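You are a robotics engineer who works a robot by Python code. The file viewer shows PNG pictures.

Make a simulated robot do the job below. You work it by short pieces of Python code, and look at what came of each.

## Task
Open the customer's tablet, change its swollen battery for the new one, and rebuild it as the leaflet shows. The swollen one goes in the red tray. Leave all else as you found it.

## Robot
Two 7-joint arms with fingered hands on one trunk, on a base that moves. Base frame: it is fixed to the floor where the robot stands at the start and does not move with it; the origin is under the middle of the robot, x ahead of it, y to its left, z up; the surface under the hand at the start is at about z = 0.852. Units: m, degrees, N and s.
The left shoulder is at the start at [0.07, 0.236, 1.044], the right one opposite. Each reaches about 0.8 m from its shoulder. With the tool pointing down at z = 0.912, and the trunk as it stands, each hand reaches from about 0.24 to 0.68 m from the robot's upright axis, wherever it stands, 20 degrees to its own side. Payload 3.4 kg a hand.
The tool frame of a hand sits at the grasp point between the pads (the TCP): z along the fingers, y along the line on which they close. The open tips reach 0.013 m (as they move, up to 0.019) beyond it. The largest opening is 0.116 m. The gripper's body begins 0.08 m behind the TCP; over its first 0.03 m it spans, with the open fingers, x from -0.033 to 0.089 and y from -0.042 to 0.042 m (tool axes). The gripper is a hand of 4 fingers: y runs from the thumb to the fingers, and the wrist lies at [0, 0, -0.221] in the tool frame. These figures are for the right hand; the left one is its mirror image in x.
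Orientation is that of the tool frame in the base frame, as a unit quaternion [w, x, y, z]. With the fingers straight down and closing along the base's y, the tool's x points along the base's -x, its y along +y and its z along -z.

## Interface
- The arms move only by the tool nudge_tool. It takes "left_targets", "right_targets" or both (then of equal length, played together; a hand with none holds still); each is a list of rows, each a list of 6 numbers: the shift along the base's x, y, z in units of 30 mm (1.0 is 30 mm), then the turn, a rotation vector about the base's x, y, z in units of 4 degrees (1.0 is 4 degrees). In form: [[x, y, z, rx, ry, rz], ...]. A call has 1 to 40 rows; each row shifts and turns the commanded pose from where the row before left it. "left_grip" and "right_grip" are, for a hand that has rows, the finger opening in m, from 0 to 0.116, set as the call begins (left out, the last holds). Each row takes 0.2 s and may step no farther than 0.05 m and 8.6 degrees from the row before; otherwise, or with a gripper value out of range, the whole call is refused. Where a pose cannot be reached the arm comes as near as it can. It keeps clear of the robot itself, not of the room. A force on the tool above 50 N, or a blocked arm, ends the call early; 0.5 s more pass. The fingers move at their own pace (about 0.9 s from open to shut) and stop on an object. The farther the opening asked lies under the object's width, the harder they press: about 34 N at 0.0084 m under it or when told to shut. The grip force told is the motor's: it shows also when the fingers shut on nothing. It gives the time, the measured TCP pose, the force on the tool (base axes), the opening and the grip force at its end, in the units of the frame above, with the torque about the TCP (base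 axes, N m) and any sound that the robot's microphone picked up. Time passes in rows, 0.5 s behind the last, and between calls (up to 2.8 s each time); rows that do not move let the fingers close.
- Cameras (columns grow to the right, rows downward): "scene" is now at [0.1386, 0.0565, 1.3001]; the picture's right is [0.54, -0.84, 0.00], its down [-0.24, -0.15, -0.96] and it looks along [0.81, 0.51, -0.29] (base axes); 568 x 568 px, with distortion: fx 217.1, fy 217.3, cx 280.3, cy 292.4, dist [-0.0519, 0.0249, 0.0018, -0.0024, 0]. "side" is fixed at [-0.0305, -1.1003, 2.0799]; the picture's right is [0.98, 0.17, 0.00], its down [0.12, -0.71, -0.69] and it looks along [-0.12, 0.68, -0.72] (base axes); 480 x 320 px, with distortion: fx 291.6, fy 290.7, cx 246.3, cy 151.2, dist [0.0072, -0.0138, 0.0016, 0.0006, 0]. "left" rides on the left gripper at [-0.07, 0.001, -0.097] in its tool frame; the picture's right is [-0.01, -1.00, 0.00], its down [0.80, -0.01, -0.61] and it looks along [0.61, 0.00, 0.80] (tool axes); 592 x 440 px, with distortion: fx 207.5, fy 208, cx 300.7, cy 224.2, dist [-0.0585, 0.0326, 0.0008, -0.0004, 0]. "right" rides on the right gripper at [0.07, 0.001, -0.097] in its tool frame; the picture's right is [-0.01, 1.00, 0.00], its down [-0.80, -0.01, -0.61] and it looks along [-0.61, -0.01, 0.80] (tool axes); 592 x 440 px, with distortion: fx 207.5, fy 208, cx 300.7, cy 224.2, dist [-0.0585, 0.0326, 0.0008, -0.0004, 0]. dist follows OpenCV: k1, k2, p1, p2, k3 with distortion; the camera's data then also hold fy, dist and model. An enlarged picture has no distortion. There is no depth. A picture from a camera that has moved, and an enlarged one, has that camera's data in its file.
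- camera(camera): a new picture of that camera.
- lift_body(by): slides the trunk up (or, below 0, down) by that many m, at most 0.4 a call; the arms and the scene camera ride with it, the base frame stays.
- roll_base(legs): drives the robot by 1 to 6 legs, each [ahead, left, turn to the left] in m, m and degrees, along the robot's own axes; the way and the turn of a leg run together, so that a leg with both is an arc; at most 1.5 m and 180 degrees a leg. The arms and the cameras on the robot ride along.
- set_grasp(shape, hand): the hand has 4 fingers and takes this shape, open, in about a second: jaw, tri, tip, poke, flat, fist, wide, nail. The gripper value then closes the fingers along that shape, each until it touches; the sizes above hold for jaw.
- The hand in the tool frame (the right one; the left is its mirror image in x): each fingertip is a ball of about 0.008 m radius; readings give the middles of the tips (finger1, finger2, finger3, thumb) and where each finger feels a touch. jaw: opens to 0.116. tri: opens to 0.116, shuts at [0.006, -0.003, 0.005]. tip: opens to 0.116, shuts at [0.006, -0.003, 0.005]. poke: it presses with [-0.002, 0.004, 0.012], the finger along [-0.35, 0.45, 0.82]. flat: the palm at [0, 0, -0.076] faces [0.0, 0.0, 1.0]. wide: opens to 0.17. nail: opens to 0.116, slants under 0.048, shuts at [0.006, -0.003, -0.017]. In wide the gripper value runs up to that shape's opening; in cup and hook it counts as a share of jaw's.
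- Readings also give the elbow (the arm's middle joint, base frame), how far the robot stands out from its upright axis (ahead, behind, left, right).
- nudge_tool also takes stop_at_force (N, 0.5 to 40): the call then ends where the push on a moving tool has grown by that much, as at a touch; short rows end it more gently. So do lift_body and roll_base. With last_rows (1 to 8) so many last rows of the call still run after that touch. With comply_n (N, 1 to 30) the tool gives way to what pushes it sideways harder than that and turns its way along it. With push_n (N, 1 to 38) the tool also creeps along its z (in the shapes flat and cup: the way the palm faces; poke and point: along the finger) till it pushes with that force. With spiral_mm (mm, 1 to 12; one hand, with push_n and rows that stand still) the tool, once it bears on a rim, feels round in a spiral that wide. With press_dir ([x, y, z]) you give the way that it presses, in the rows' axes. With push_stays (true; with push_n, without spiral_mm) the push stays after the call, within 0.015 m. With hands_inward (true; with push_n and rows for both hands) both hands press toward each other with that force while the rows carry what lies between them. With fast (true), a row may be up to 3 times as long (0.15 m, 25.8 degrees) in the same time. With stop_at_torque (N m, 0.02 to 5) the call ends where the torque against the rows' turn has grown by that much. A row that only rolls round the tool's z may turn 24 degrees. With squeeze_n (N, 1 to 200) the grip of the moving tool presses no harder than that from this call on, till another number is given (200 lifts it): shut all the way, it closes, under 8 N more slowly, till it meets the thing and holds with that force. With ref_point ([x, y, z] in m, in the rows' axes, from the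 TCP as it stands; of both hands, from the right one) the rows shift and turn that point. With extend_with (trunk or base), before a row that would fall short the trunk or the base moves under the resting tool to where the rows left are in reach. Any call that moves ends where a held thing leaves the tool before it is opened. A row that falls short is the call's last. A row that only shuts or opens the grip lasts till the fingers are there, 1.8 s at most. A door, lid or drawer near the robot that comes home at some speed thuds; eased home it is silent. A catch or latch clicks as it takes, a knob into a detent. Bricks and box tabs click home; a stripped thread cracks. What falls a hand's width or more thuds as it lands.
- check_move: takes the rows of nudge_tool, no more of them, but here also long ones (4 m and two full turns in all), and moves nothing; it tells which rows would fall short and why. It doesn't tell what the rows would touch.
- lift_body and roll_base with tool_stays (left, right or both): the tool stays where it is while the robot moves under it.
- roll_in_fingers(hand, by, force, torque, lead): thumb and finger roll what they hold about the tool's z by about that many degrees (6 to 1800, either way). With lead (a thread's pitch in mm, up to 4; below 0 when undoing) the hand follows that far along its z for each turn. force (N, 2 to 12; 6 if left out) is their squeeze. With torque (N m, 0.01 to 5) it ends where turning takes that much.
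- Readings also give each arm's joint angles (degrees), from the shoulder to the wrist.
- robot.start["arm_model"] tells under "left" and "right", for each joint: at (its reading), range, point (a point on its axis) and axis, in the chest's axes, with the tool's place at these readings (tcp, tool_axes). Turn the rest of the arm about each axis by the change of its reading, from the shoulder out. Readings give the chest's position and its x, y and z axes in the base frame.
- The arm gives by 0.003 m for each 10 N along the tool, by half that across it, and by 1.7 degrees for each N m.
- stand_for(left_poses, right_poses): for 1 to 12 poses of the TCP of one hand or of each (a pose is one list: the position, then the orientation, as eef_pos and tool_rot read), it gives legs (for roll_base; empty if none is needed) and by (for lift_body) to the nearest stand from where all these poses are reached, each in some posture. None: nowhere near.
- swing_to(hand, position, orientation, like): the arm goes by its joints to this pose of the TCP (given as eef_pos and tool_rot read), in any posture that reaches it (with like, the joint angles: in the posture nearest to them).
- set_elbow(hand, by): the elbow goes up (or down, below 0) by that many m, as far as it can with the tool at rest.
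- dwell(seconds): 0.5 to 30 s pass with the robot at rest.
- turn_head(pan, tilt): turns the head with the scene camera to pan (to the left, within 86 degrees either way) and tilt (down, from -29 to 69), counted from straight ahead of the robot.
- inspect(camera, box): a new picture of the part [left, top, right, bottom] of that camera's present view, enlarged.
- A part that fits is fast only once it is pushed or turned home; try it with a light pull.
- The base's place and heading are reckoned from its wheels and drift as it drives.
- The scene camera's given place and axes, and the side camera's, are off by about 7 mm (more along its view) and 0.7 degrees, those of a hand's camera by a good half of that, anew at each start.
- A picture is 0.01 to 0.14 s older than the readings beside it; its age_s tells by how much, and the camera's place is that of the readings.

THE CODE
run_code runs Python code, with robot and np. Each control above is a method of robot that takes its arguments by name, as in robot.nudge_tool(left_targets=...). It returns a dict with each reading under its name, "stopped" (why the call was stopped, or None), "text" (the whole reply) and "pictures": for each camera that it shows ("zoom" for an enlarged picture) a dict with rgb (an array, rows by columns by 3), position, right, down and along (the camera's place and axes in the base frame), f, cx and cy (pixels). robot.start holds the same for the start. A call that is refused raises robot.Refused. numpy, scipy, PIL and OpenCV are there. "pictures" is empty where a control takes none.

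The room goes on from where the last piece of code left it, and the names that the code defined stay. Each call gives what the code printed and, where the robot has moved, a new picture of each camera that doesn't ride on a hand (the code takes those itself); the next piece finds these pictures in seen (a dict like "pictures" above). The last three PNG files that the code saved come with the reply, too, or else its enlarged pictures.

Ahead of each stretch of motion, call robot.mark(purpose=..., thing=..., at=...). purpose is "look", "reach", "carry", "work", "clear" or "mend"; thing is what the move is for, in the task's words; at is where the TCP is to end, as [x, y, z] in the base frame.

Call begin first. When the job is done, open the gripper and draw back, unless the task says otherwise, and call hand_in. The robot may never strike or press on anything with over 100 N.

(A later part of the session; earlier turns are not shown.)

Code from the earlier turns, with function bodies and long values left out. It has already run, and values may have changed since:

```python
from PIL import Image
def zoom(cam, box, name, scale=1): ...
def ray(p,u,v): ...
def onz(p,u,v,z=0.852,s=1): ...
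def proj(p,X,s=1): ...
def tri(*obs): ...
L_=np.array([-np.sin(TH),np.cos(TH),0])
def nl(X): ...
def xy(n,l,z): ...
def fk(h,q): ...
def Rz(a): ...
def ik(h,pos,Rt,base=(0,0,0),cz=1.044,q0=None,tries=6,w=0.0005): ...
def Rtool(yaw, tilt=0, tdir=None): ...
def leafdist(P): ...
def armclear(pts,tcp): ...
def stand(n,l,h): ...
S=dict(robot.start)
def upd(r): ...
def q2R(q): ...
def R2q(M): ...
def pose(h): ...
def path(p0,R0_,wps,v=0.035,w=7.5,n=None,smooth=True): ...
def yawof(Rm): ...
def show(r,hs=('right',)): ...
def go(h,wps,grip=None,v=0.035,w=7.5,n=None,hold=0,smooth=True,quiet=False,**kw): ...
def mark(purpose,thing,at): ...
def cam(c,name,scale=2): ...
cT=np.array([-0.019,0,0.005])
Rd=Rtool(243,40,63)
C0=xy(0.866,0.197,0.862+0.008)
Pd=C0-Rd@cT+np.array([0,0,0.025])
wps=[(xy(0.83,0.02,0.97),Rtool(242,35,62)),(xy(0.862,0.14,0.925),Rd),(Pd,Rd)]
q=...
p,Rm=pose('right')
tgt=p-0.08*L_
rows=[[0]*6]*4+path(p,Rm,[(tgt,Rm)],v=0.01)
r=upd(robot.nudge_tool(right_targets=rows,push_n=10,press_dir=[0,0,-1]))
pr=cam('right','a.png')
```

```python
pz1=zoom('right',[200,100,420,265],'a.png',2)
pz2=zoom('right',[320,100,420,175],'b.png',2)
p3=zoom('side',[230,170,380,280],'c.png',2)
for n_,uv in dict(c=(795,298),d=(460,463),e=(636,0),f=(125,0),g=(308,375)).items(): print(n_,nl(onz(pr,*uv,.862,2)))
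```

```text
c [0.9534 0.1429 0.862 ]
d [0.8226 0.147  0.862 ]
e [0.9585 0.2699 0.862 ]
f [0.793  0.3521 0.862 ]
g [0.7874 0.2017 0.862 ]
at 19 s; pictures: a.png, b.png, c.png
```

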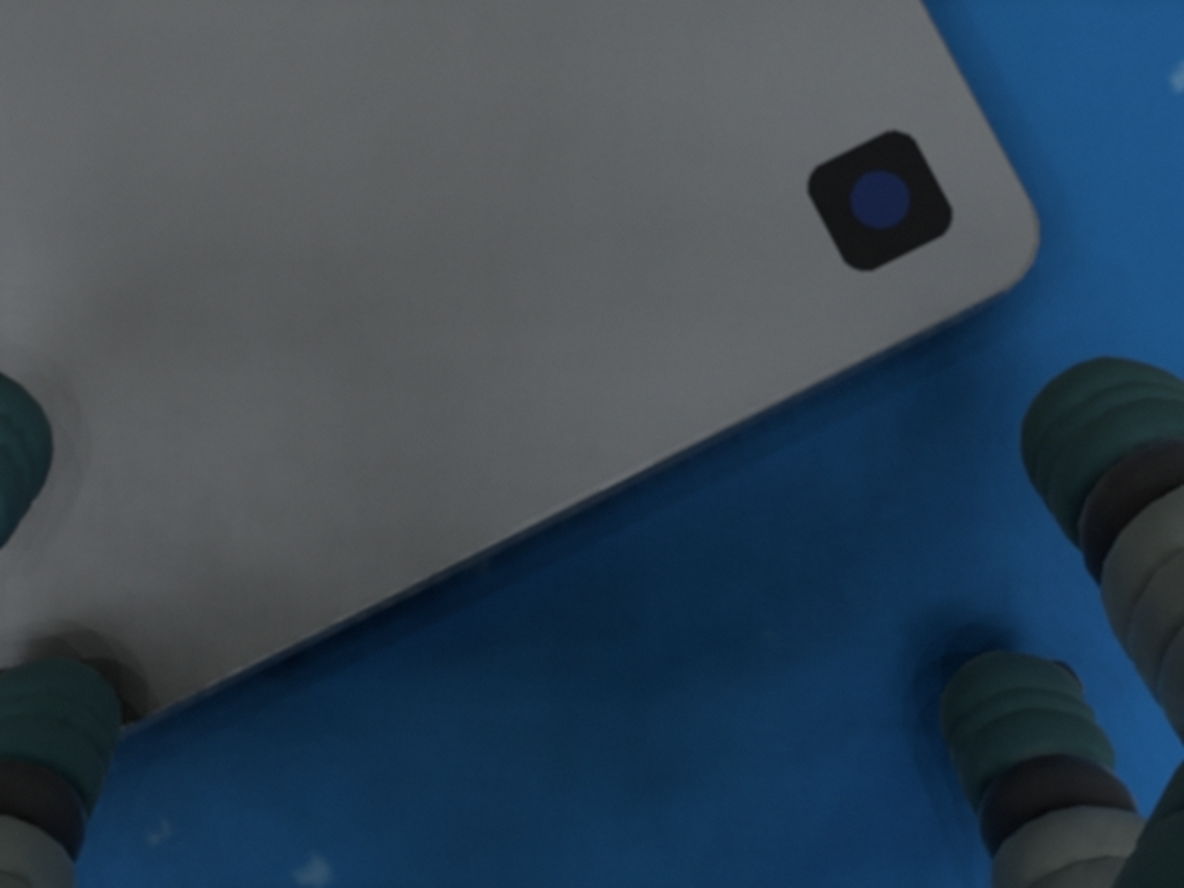

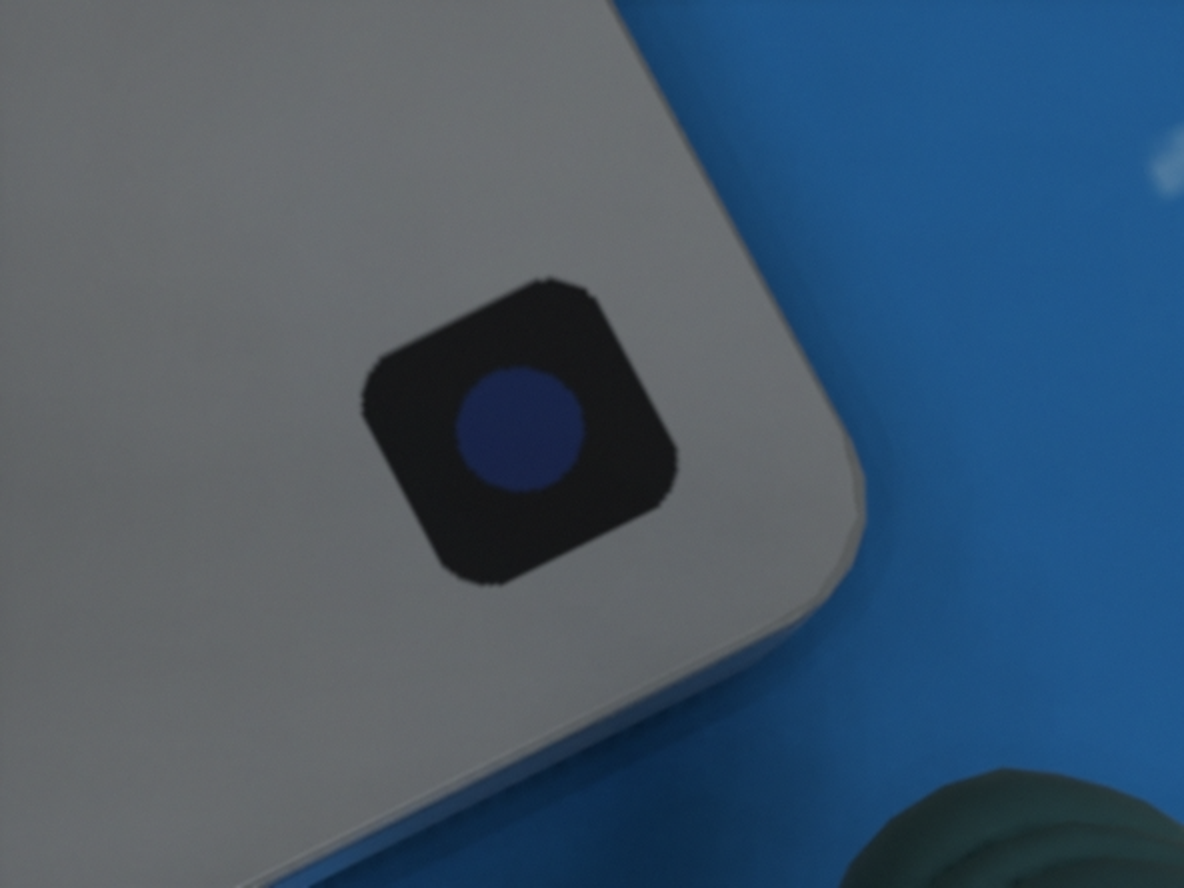

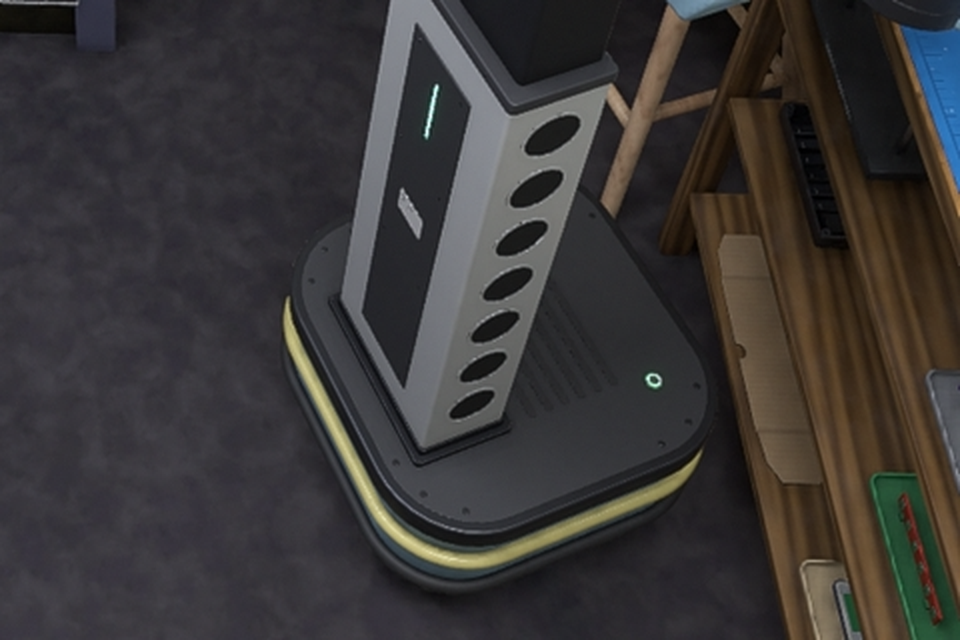

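```python
pc=zoom('scene',[322,292,362,332],'a.png',1.8)
pd=zoom('side',[420,184,446,202],'b.png',2)
pe=zoom('scene',[70,380,330,568],'c.png',1.8)
```

```text
at 19 s; pictures: a.png, b.png, c.png
```

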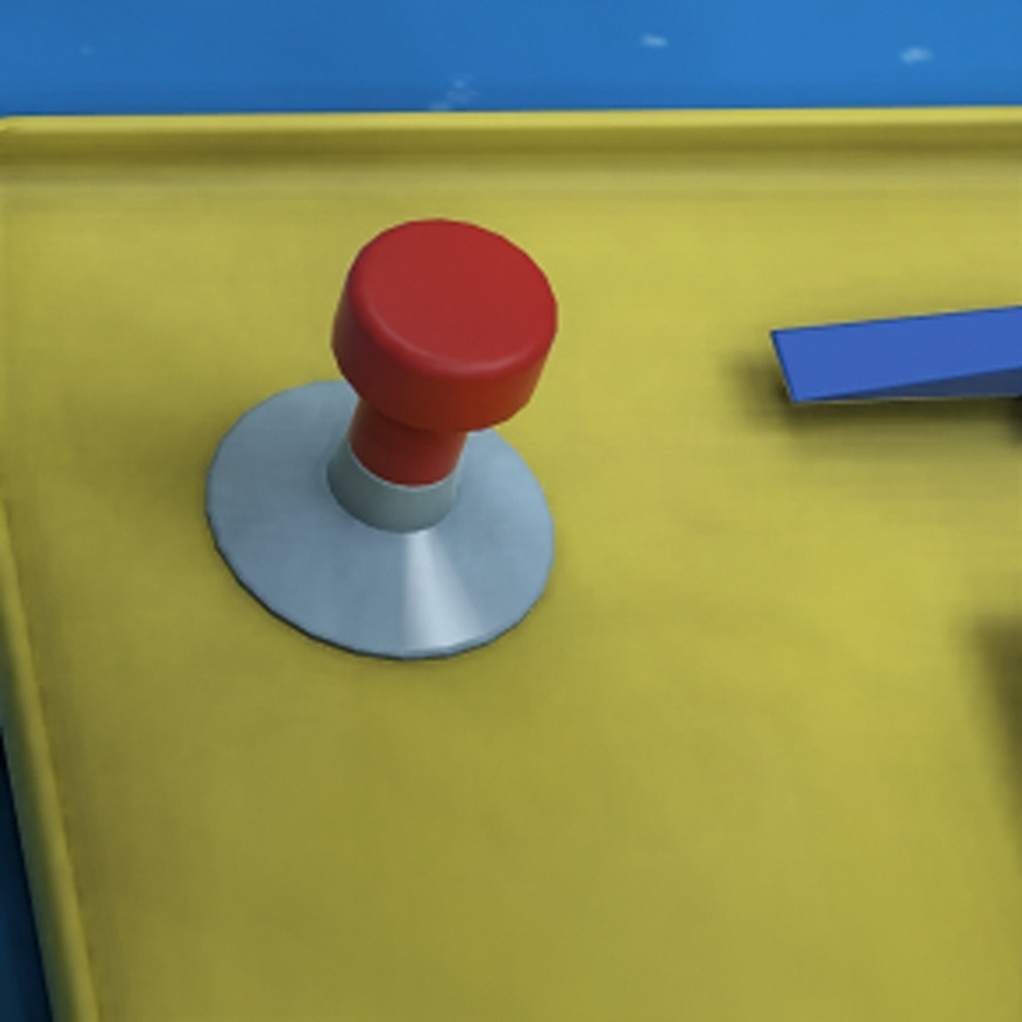

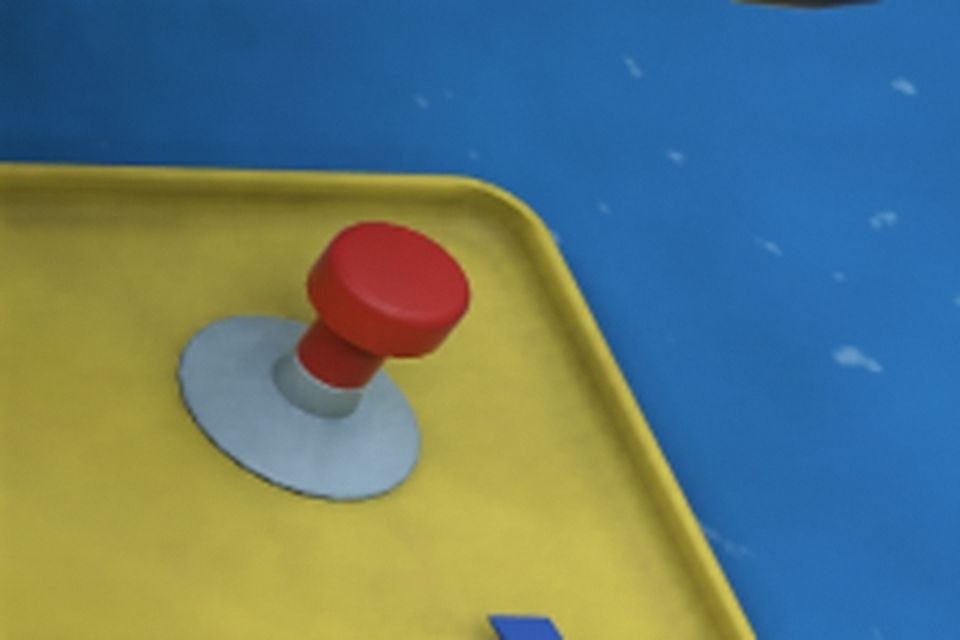

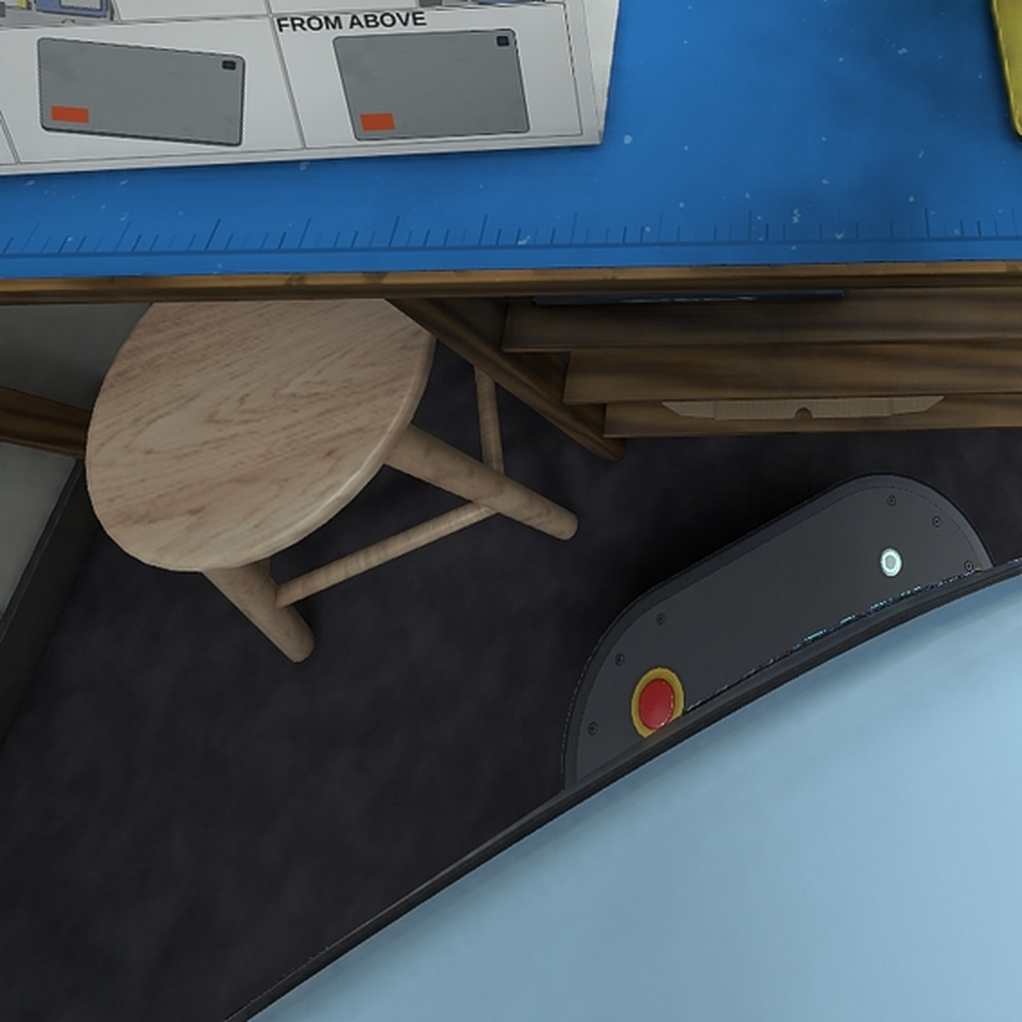

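```python
for P_,s_,b_,t_ in[(pc,1.8,(380,520),(453,293)),(pd,2,(300,408),(402,272))]:
    b=onz(P_,*b_,.8545,s_)
    best=min((np.linalg.norm((onz(P_,*t_,z,s_)-b)[:2]),z) for z in np.arange(.86,.93,.0005));print(nl(b),best)
print('base dia',np.linalg.norm(onz(pc,207,500,.8545,1.8)-onz(pc,553,540,.8545,1.8)),'head',np.linalg.norm(onz(pc,352,280,.896,1.8)-onz(pc,557,312,.896,1.8)))
for n_,uv,z in [('foot1',(572,528),0),('foot2',(300,652),0),('leg',(620,452),0),('shelf',(700,433),.1),('shelf',(1000,426),.1)]: print(n_,nl(onz(pe,*uv,z,1.8)))
print('button',tri((pe,890,562,1.8),(p3,653,380,2)))
bx,by,bh=S['robot x, y, heading']
for uv in [(565,780),(575,700),(620,612),(720,552),(850,480),(890,472),(950,497),(990,560)]:
    X=onz(pe,*uv,.25,1.8);print(nl(X),Rz(bh).T@(X-np.array([bx,by,0])))
for uv in [(283,330),(365,535),(440,590),(480,590),(650,520),(700,470),(717,410)]:
    X=onz(p3,*uv,.12,2);print('s',nl(X),Rz(bh).T@(X-np.array([bx,by,0])))
```

```text
[ 0.7011 -0.2113  0.8545] (np.float64(0.00019736745341004678), np.float64(0.8949999999999961))
[ 0.6988 -0.2042  0.8545] (np.float64(0.00024309751360883096), np.float64(0.8934999999999963))
base dia 0.03851240083921939 head 0.02160725648907916
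foot1 [0.4445 0.2824 0.    ]
foot2 [0.3438 0.5847 0.    ]
leg [0.5221 0.2306 0.    ]
shelf [0.5237 0.1135 0.1   ]
shelf [ 0.513  -0.2632  0.1   ]
button (array([ 0.3947, -0.0378,  0.2465]), [0.0006, 0.0006])
[0.2466 0.2034 0.25  ] [0.1285 0.2234 0.25  ]
[0.2974 0.2021 0.25  ] [0.1751 0.2029 0.25  ]
[0.3574 0.1672 0.25  ] [0.2173 0.1479 0.25  ]
[0.3986 0.0706 0.25  ] [0.2188 0.0428 0.25  ]
[ 0.4518 -0.066   0.25  ] [ 0.2162 -0.1038  0.25  ]
[ 0.4567 -0.1094  0.25  ] [ 0.2042 -0.1458  0.25  ]
[ 0.4321 -0.1706  0.25  ] [ 0.1583 -0.1931  0.25  ]
[ 0.379  -0.2036  0.25  ] [ 0.0966 -0.2034  0.25  ]
s [-0.0369  0.0308  0.12  ] [-0.1992  0.1713  0.12  ]
s [ 0.046  -0.2367  0.12  ] [-0.224  -0.1077  0.12  ]
s [ 0.1268 -0.3004  0.12  ] [-0.1734 -0.1972  0.12  ]
s [ 0.1728 -0.3     0.12  ] [-0.1307 -0.2143  0.12  ]
s [ 0.3848 -0.2158  0.12  ] [ 0.0973 -0.2169  0.12  ]
s [ 0.4576 -0.1533  0.12  ] [ 0.1885 -0.1867  0.12  ]
s [ 0.4959 -0.0752  0.12  ] [ 0.2536 -0.1289  0.12  ]
at 19 s; pictures: none, as the robot has not moved
```

```python
p,Rm=pose('right')
tgt=xy(0.705,-0.205,0.96)
mark('reach','the suction cup',tgt)
r=go('right',[(p+np.array([0,0,0.035])-0.02*L_,Rm),(xy(0.80,-0.08,0.975),Rtool(210,20,60)),(tgt,Rtool(180))])
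r=upd(robot.set_grasp(shape='tri',hand='right'));show(r);print(S['right_fingertips'])
LOG={}
LOG['cup1']=cam('right','a.png');LOG['cup1']['pose']=pose('right')
```

```text
right nl [ 0.7081 -0.2095  0.9541] yaw 181.2 z [-0.003 -0.012 -1.   ] F [-0.1  0.3 -0.3] T [0.0, 0.03, 0.0] w 0.1005 gf 0.0 q [102.7, 79.8, -97.9, 118.3, -86.1, 93.6, -30.4]
t 22.2 stopped None | right joints allow a turn about the tool's z of: [200.0, -140.0]
right nl [ 0.7081 -0.2096  0.954 ] yaw 181.2 z [-0.005 -0.014 -1.   ] F [-0.5 -0.6  0. ] T [-0.03, 0.02, 0.0] w 0.1153 gf 0.0 q [102.7, 79.7, -97.9, 118.2, -86.0, 93.7, -30.5]
t 23.1 stopped None | 
[[0.0187, 0.066, 0.0034], [-0.0197, 0.0655, 0.0047], [-0.0187, -0.0653, 0.0038], [0.0192, -0.0658, 0.0051]]
at 23 s; pictures: scene, side, a.png
```

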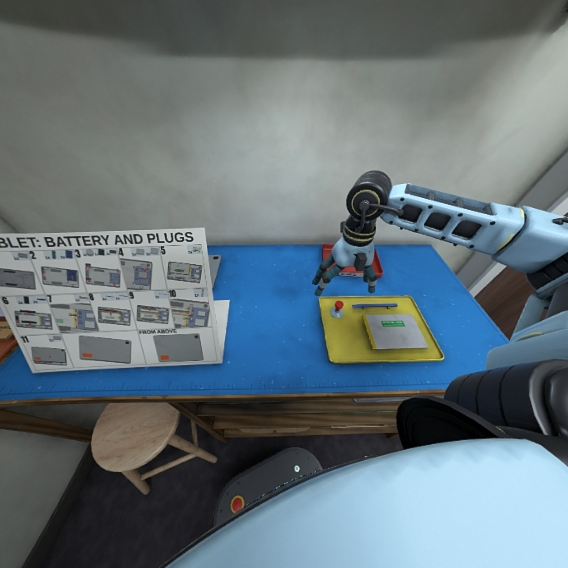

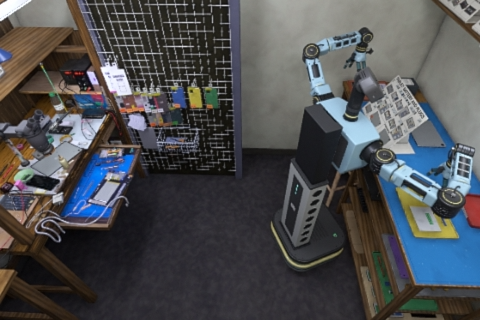

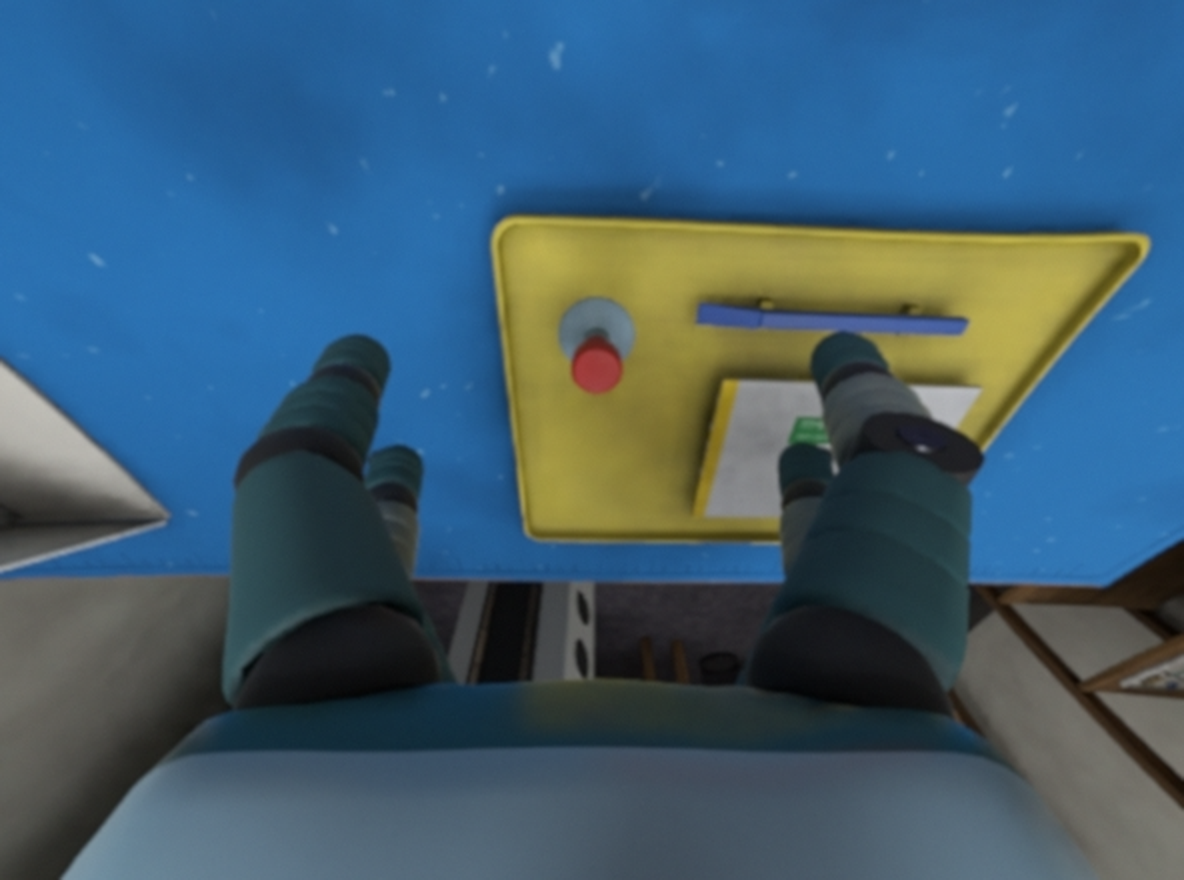

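```python
def hz(h,box,name,scale=2,key=None):
    p=zoom(h,box,name,scale);p['pose']=pose(h)
    if key: LOG[key]=p
    return p
p=LOG['cup1'];print(nl(onz(p,597,369,.894,2)),nl(onz(p,596,332,.8545,2)))
cup=onz(p,597,369,.894,2)
Rg=Rtool(180)
tgt=np.array([cup[0],cup[1],0.91])-Rg@np.array([0.006,-0.003,0])
mark('reach','the suction cup',tgt)
r=go('right',[(tgt,Rg)],grip=0.05,v=0.012);print(S['right_fingertips'])
p=hz('right',[220,130,380,280],'a.png',2,'cup2')
pc=zoom('scene',[305,270,375,340],'b.png',1.8)
```

```text
[ 0.6992 -0.2069  0.894 ] [ 0.6995 -0.2065  0.8545]
right nl [ 0.6921 -0.2097  0.9098] yaw 180.3 z [-0.008  0.003 -1.   ] F [0.5 0.1 0.5] T [-0.04, 0.0, 0.01] w 0.0425 gf 0.1 q [97.6, 82.6, -100.5, 122.4, -90.5, 87.0, -28.3]
t 24.6 stopped None | right joints allow a turn about the tool's z of: [200.0, -140.0]
[[0.019, 0.026, 0.0025], [-0.0185, 0.0273, 0.0041], [-0.0191, -0.0261, 0.0029], [0.0191, -0.029, 0.0035]]
at 25 s; pictures: scene, side, a.png, b.png
```

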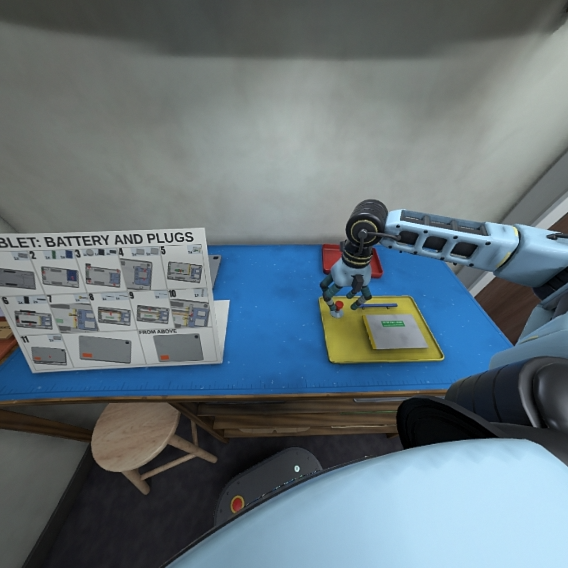

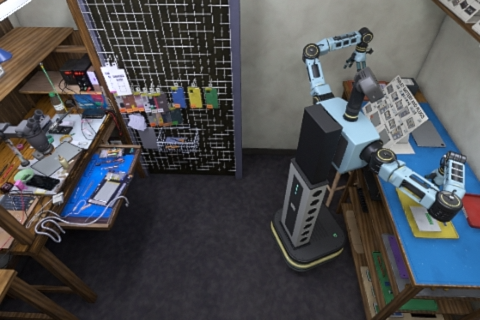

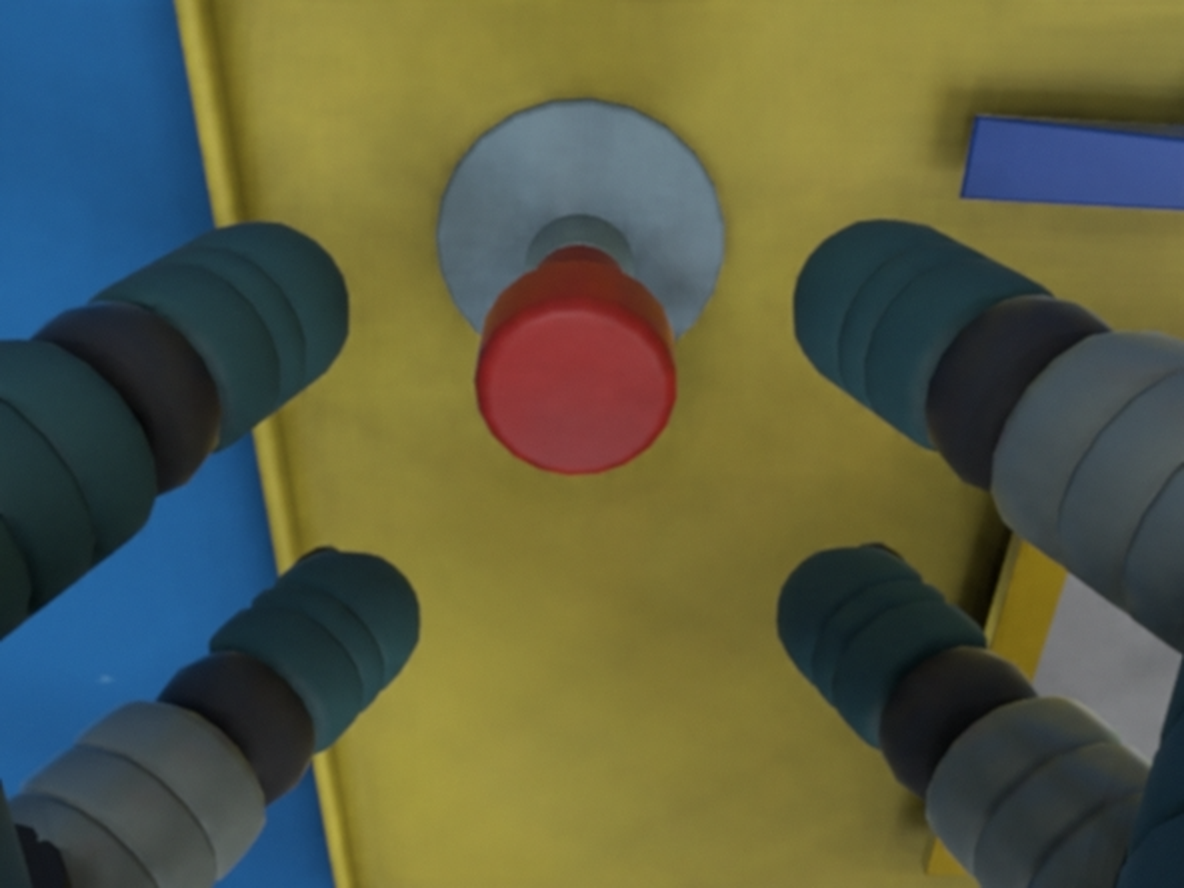

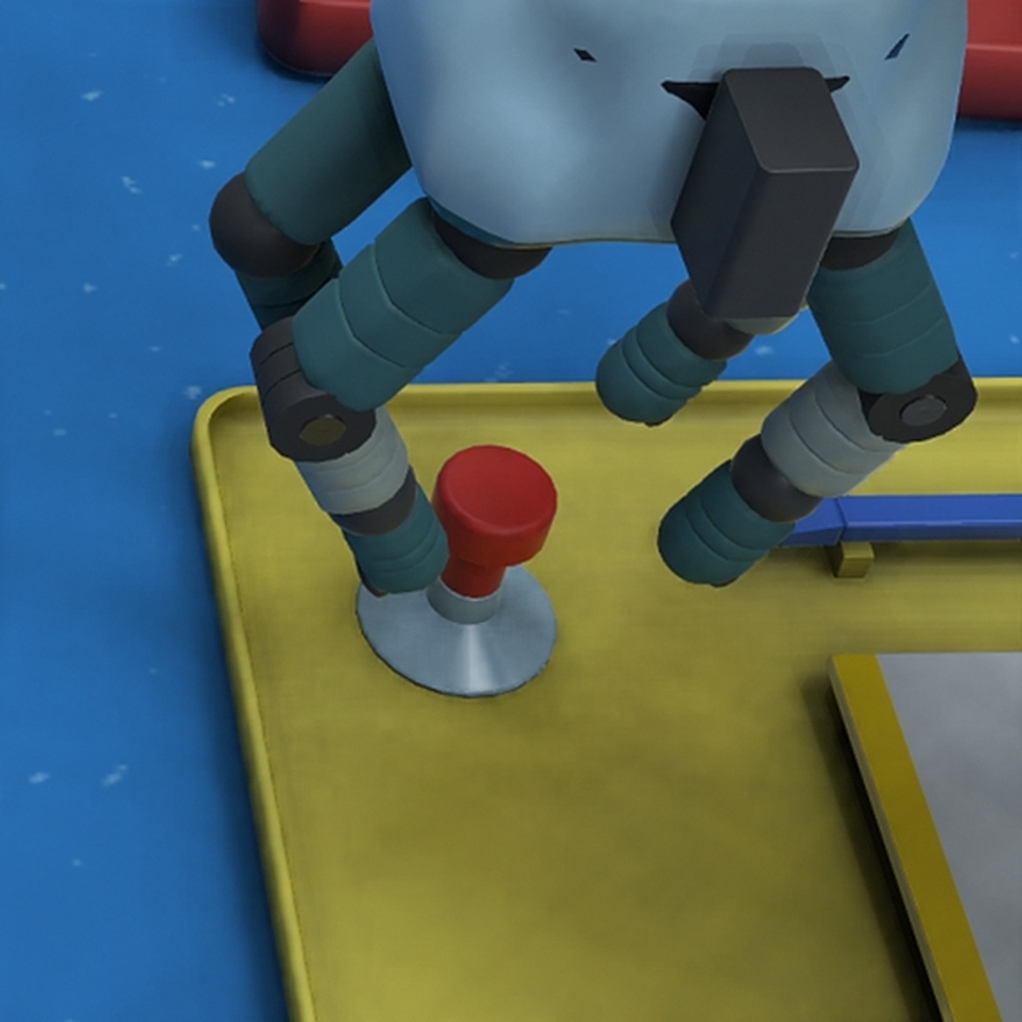

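```python
from PIL import ImageDraw
def overlay(p,pts,name,scale=2,rad=None,col=(255,255,0)):
    im=Image.fromarray(p['rgb']);im=im.resize((int(im.width*scale),int(im.height*scale)),Image.LANCZOS);d=ImageDraw.Draw(im)
    for X in pts:
        u,v=proj(p,X,scale);d.line([u-6,v,u+6,v],fill=col);d.line([u,v-6,u,v+6],fill=col)
        if rad:
            w=X-np.array(p['position']);D=np.linalg.norm(w);w/=D;a=np.cross(w,[1,0,0]);a/=np.linalg.norm(a);b=np.cross(w,a)
            c=[tuple(proj(p,X+rad*(a*np.cos(t)+b*np.sin(t)),scale)) for t in np.linspace(0,6.284,40)];d.line(c,fill=col)
    im.save(name)
def tips(h):
    p,Rm=pose(h);return [p+Rm@np.array(t) for t in S[h+'_fingertips']]
p=LOG['cup2'];LOG['cup2']['tips']=S['right_fingertips']
overlay(p,tips('right'),'a.png',2,0.008)
print(nl(onz(p,576,385,.894,2)),nl(onz(p,581,232,.8545,2)))
print(tri((p,576,385,2),(LOG['cup1'],597,369,2)))
```

```text
[ 0.6978 -0.2074  0.894 ] [ 0.6984 -0.2075  0.8545]
(array([ 0.7308, -0.0878,  0.9086]), [0.0005, 0.0005])
at 25 s; pictures: a.png
```

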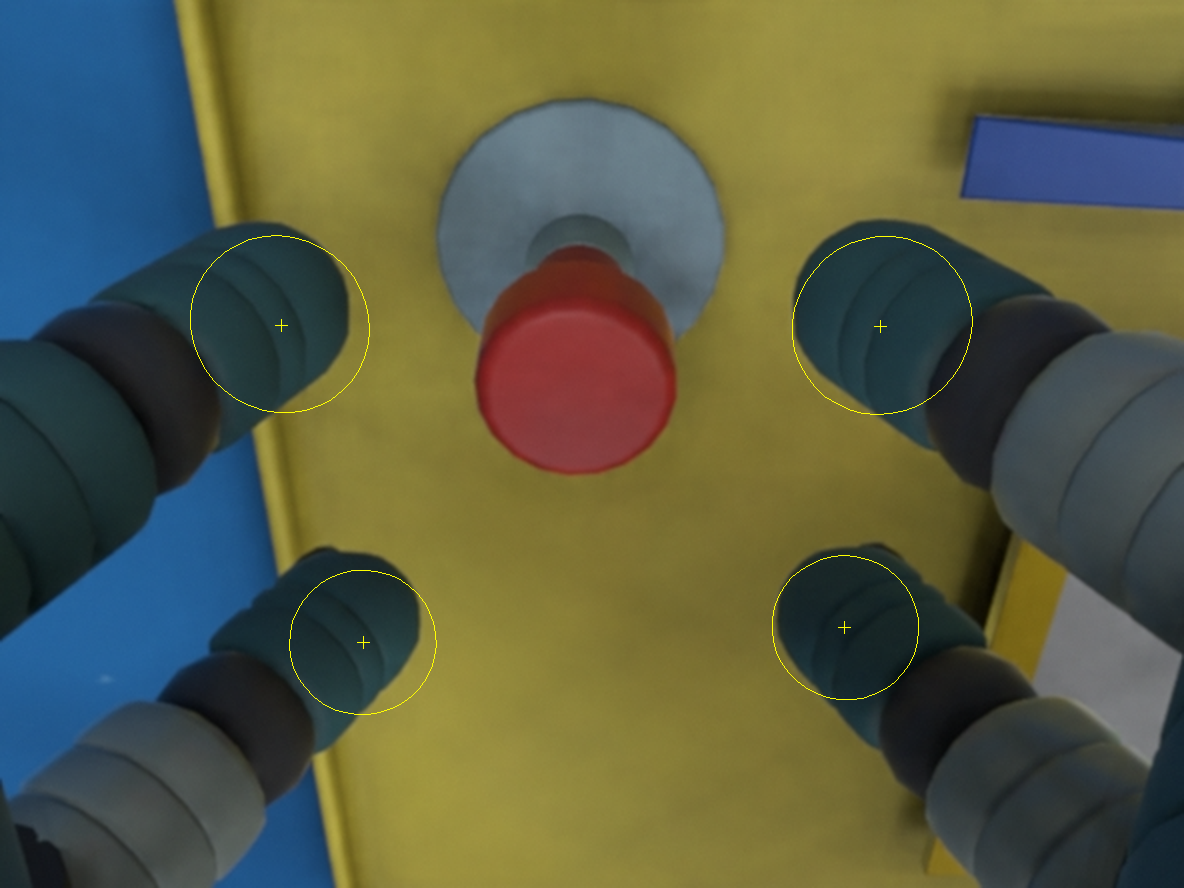

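```python
CUP=xy(0.697,-0.208,0.8545)
tgt=np.array([CUP[0],CUP[1],0.8805])-Rg@np.array([0.019,-0.001,0])
mark('reach','the suction cup',tgt)
r=go('right',[(tgt+np.array([0,0,0.018]),Rg),(tgt,Rg)],v=0.008)
r=upd(robot.nudge_tool(right_targets=[[0]*6],right_grip=0.0,squeeze_n=25));show(r);print(S['right_fingertips'])
p=hz('right',[220,130,380,280],'a.png',2,'cup3')
pc=zoom('scene',[310,280,370,340],'b.png',1.8)
```

```text
right nl [ 0.6766 -0.2075  0.8811] yaw 179.9 z [ 0.  0. -1.] F [-0.1 -0.2 -0.4] T [0.01, 0.03, 0.0] w 0.0504 gf 0.2 q [93.9, 83.7, -102.5, 125.6, -94.8, 82.7, -25.4]
t 26.5 stopped None | right joints allow a turn about the tool's z of: [190.0, -140.0]
right nl [ 0.6766 -0.2077  0.8809] yaw 179.9 z [ 0.  0. -1.] F [ 0.8 -0.  -0.1] T [0.0, 0.02, -0.02] w 0.01 gf 25.4 q [93.9, 83.8, -102.5, 125.6, -94.8, 82.6, -25.4]
t 28.7 stopped None | right joints allow a turn about the tool's z of: [190.0, -140.0] | right_touch: [[0.018, 0.0043, 0.0027], -, -, [0.0194, -0.0078, 0.003]]
[[0.0192, 0.0102, 0.0041], [-0.0186, 0.0095, 0.0025], [-0.0192, -0.0011, 0.0022], [0.0183, -0.0124, 0.0044]]
at 29 s; pictures: scene, side, a.png, b.png
```

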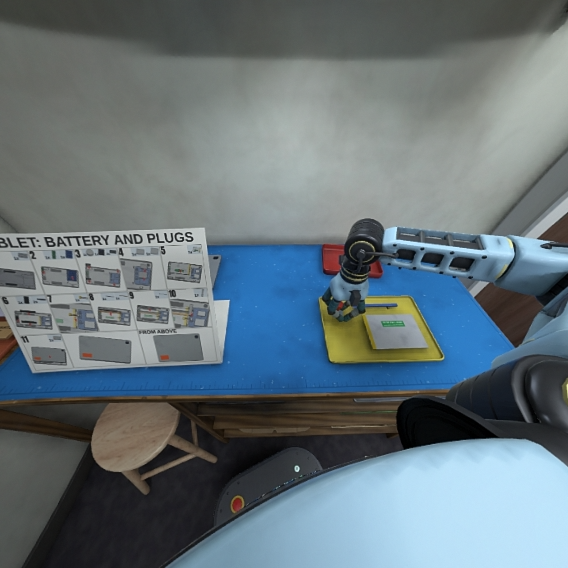

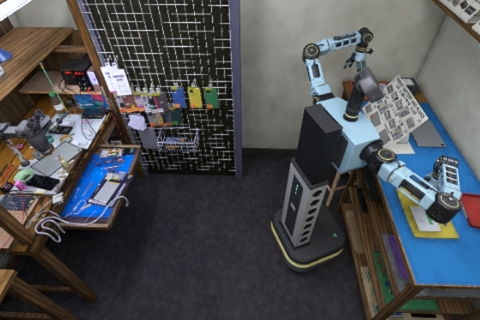

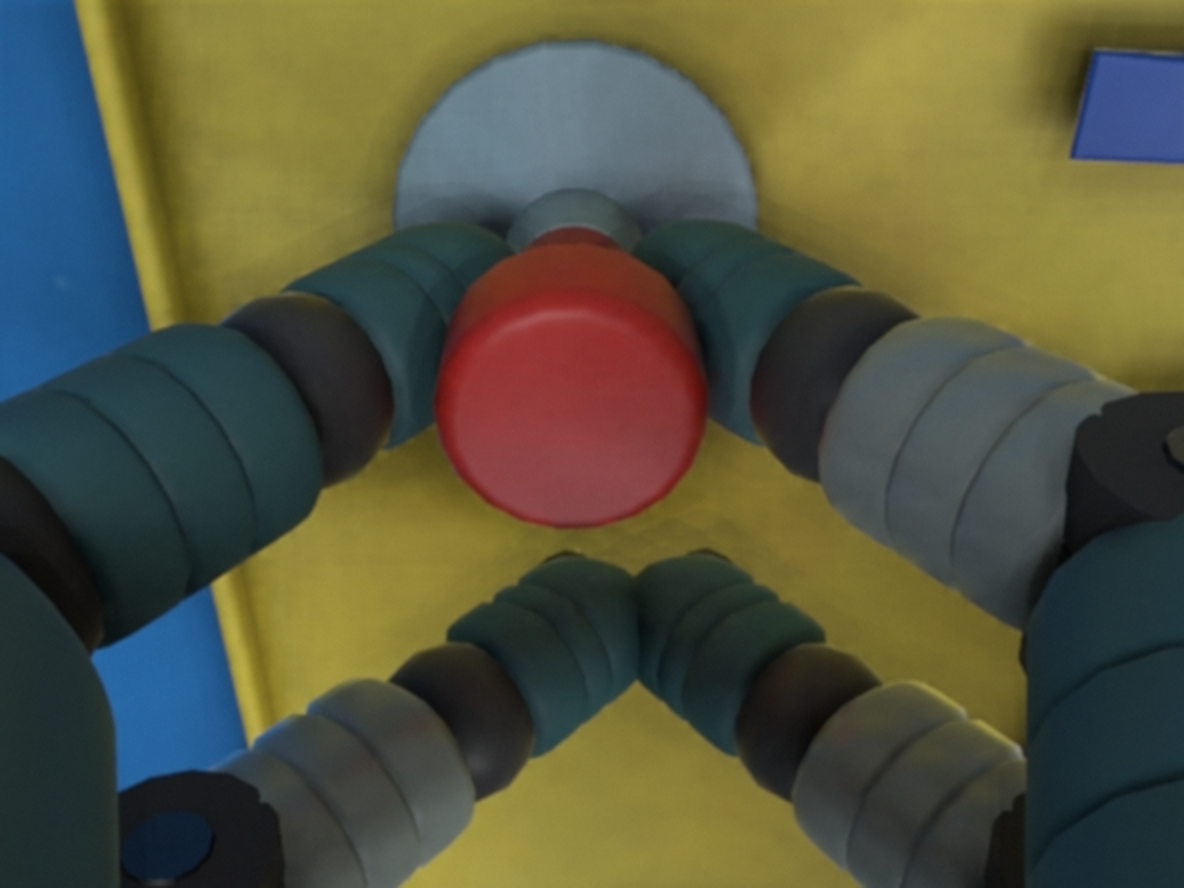

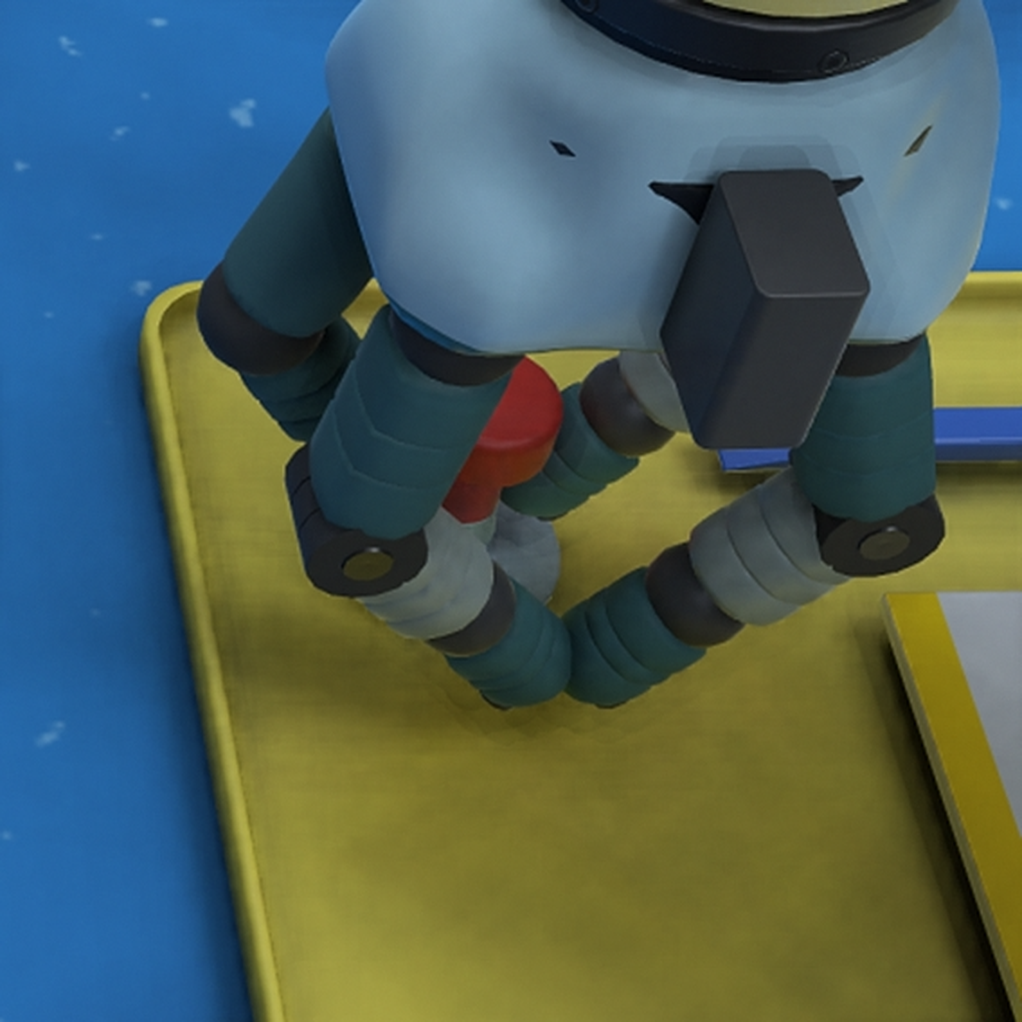

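```python
p,Rm=pose('right')
tgt=xy(0.80,-0.06,0.96)
mark('carry','the suction cup',tgt)
r=go('right',[(p+np.array([0,0,0.015]),Rm)],v=0.005,smooth=False,stop_at_force=8)
if not r['stopped']:
    r=go('right',[(p+np.array([0,0,0.05]),Rm),(tgt,Rtool(180))])
p=hz('right',[220,130,380,280],'a.png',2,'cup4')
for st in [(0.243,-0.05,80),(0.235,-0.04,70)]:
  for cz in (1.145,1.25):
    q=S['right_joint angles']
    for P,y in [((0.80,-0.06,.96),180),((0.85,0.1,.93),180),((0.855,0.268,.89),180),((0.855,0.268,.89),90),((0.84,0.35,.875),90),((0.9,0.3,.875),90)]:
        e,q,pts=ik('right',xy(*P),Rtool(y),stand(*st),cz,q0=q);print(st,cz,P,round(e,3),q.round(0),round(armclear(pts,xy(*P)),3),nl(pts[3]).round(2))
```

```text
right nl [ 0.6764 -0.2075  0.8964] yaw 179.9 z [ 0.  0. -1.] F [0.4 0.1 0.1] T [0.0, 0.01, 0.04] w 0.0105 gf 24.5 q [95.2, 84.1, -100.7, 126.0, -92.9, 85.1, -25.6]
t 30.0 stopped None | right joints allow a turn about the tool's z of: [190.0, -140.0] | right_touch: [[0.0184, 0.0049, 0.0045], -, -, [0.0188, -0.0074, 0.0023]]
right nl [ 0.8013 -0.0604  0.9601] yaw 179.8 z [ 0.006 -0.002 -1.   ] F [-0.1 -0.8  0.1] T [0.02, -0.02, 0.04] w 0.0105 gf 24.7 q [100.8, 43.5, -99.0, 83.1, -82.5, 89.2, -28.6]
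t 32.5 stopped None | right joints allow a turn about the tool's z of: [200.0, -140.0] | right_touch: [[0.0182, 0.005, 0.0035], -, -, [0.0186, -0.0064, 0.0027]]
(0.243, -0.05, 80) 1.145 (0.8, -0.06, 0.96) 0.191 [108. 146. -85. 122. -95. 114. -36.] 0.167 [ 0.63 -0.25  1.08]
(0.243, -0.05, 80) 1.145 (0.85, 0.1, 0.93) 0.0 [109. 120. -99. 109. -97. 100. -20.] 0.122 [ 0.72 -0.17  1.1 ]
(0.243, -0.05, 80) 1.145 (0.855, 0.268, 0.89) 0.0 [  99.   85. -106.   83.  -89.   84.  -12.] 0.084 [ 0.76 -0.02  1.14]
(0.243, -0.05, 80) 1.145 (0.855, 0.268, 0.89) 0.0 [  99.   85. -106.   83.  -89.   84.   78.] 0.084 [ 0.76 -0.02  1.14]
(0.243, -0.05, 80) 1.145 (0.84, 0.35, 0.875) 0.0 [  94.   67. -105.   66.  -84.   80.   78.] 0.044 [0.75 0.06 1.15]
(0.243, -0.05, 80) 1.145 (0.9, 0.3, 0.875) 0.0 [  94.   73. -105.   61.  -83.   80.   67.] 0.066 [0.76 0.03 1.14]
(0.243, -0.05, 80) 1.25 (0.8, -0.06, 0.96) 0.0 [ 48. 146. -97. 125. -75.  46. -40.] 0.172 [ 0.64 -0.21  1.39]
(0.243, -0.05, 80) 1.25 (0.85, 0.1, 0.93) 0.0 [ 48. 115. -81. 106. -81.  57. -20.] 0.136 [ 0.73 -0.13  1.31]
(0.243, -0.05, 80) 1.25 (0.855, 0.268, 0.89) 0.0 [ 58.  80. -78.  77. -91.  70. -13.] 0.101 [ 0.76 -0.    1.21]
(0.243, -0.05, 80) 1.25 (0.855, 0.268, 0.89) 0.0 [ 58.  80. -77.  77. -91.  70.  77.] 0.101 [ 0.76 -0.    1.21]
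(0.243, -0.05, 80) 1.25 (0.84, 0.35, 0.875) 0.0 [ 63.  61. -78.  56. -94.  74.  75.] 0.065 [0.74 0.08 1.18]
(0.243, -0.05, 80) 1.25 (0.9, 0.3, 0.875) 0.0 [ 61.  66. -77.  51. -90.  72.  63.] 0.079 [0.75 0.05 1.19]
(0.235, -0.04, 70) 1.145 (0.8, -0.06, 0.96) 0.0 [ 99. 137. -86. 125. -90. 102. -32.] 0.172 [ 0.62 -0.3   1.12]
(0.235, -0.04, 70) 1.145 (0.85, 0.1, 0.93) 0.0 [ 95. 102. -93. 104. -91.  92. -18.] 0.126 [ 0.73 -0.18  1.14]
(0.235, -0.04, 70) 1.145 (0.855, 0.268, 0.89) 0.0 [ 89.  68. -94.  74. -89.  85. -14.] 0.076 [ 0.75 -0.02  1.14]
(0.235, -0.04, 70) 1.145 (0.855, 0.268, 0.89) 0.0 [ 89.  68. -95.  74. -89.  85.  76.] 0.076 [ 0.75 -0.02  1.14]
(0.235, -0.04, 70) 1.145 (0.84, 0.35, 0.875) 0.0 [ 86.  48. -94.  51. -88.  83.  73.] 0.023 [0.72 0.07 1.13]
(0.235, -0.04, 70) 1.145 (0.9, 0.3, 0.875) 0.0 [ 86.  54. -94.  47. -87.  83.  63.] 0.044 [0.74 0.05 1.13]
(0.235, -0.04, 70) 1.25 (0.8, -0.06, 0.96) 0.0 [  87.  136. -102.  123.  -96.   77.  -32.] 0.172 [ 0.62 -0.3   1.25]
(0.235, -0.04, 70) 1.25 (0.85, 0.1, 0.93) 0.0 [  88.   99. -105.  101.  -93.   73.  -18.] 0.133 [ 0.73 -0.17  1.24]
(0.235, -0.04, 70) 1.25 (0.855, 0.268, 0.89) 0.0 [  80.   62. -103.   66.  -86.   69.  -16.] 0.096 [0.75 0.   1.22]
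(0.235, -0.04, 70) 1.25 (0.855, 0.268, 0.89) 0.0 [  81.   62. -104.   66.  -85.   69.   74.] 0.097 [0.75 0.   1.22]
(0.235, -0.04, 70) 1.25 (0.84, 0.35, 0.875) 0.0 [  77.   40. -101.   38.  -81.   70.   67.] 0.055 [0.7  0.1  1.19]
(0.235, -0.04, 70) 1.25 (0.9, 0.3, 0.875) 0.0 [  75.   44. -100.   31.  -78.   71.   55.] 0.064 [0.71 0.08 1.19]
at 33 s; pictures: scene, side, a.png
```

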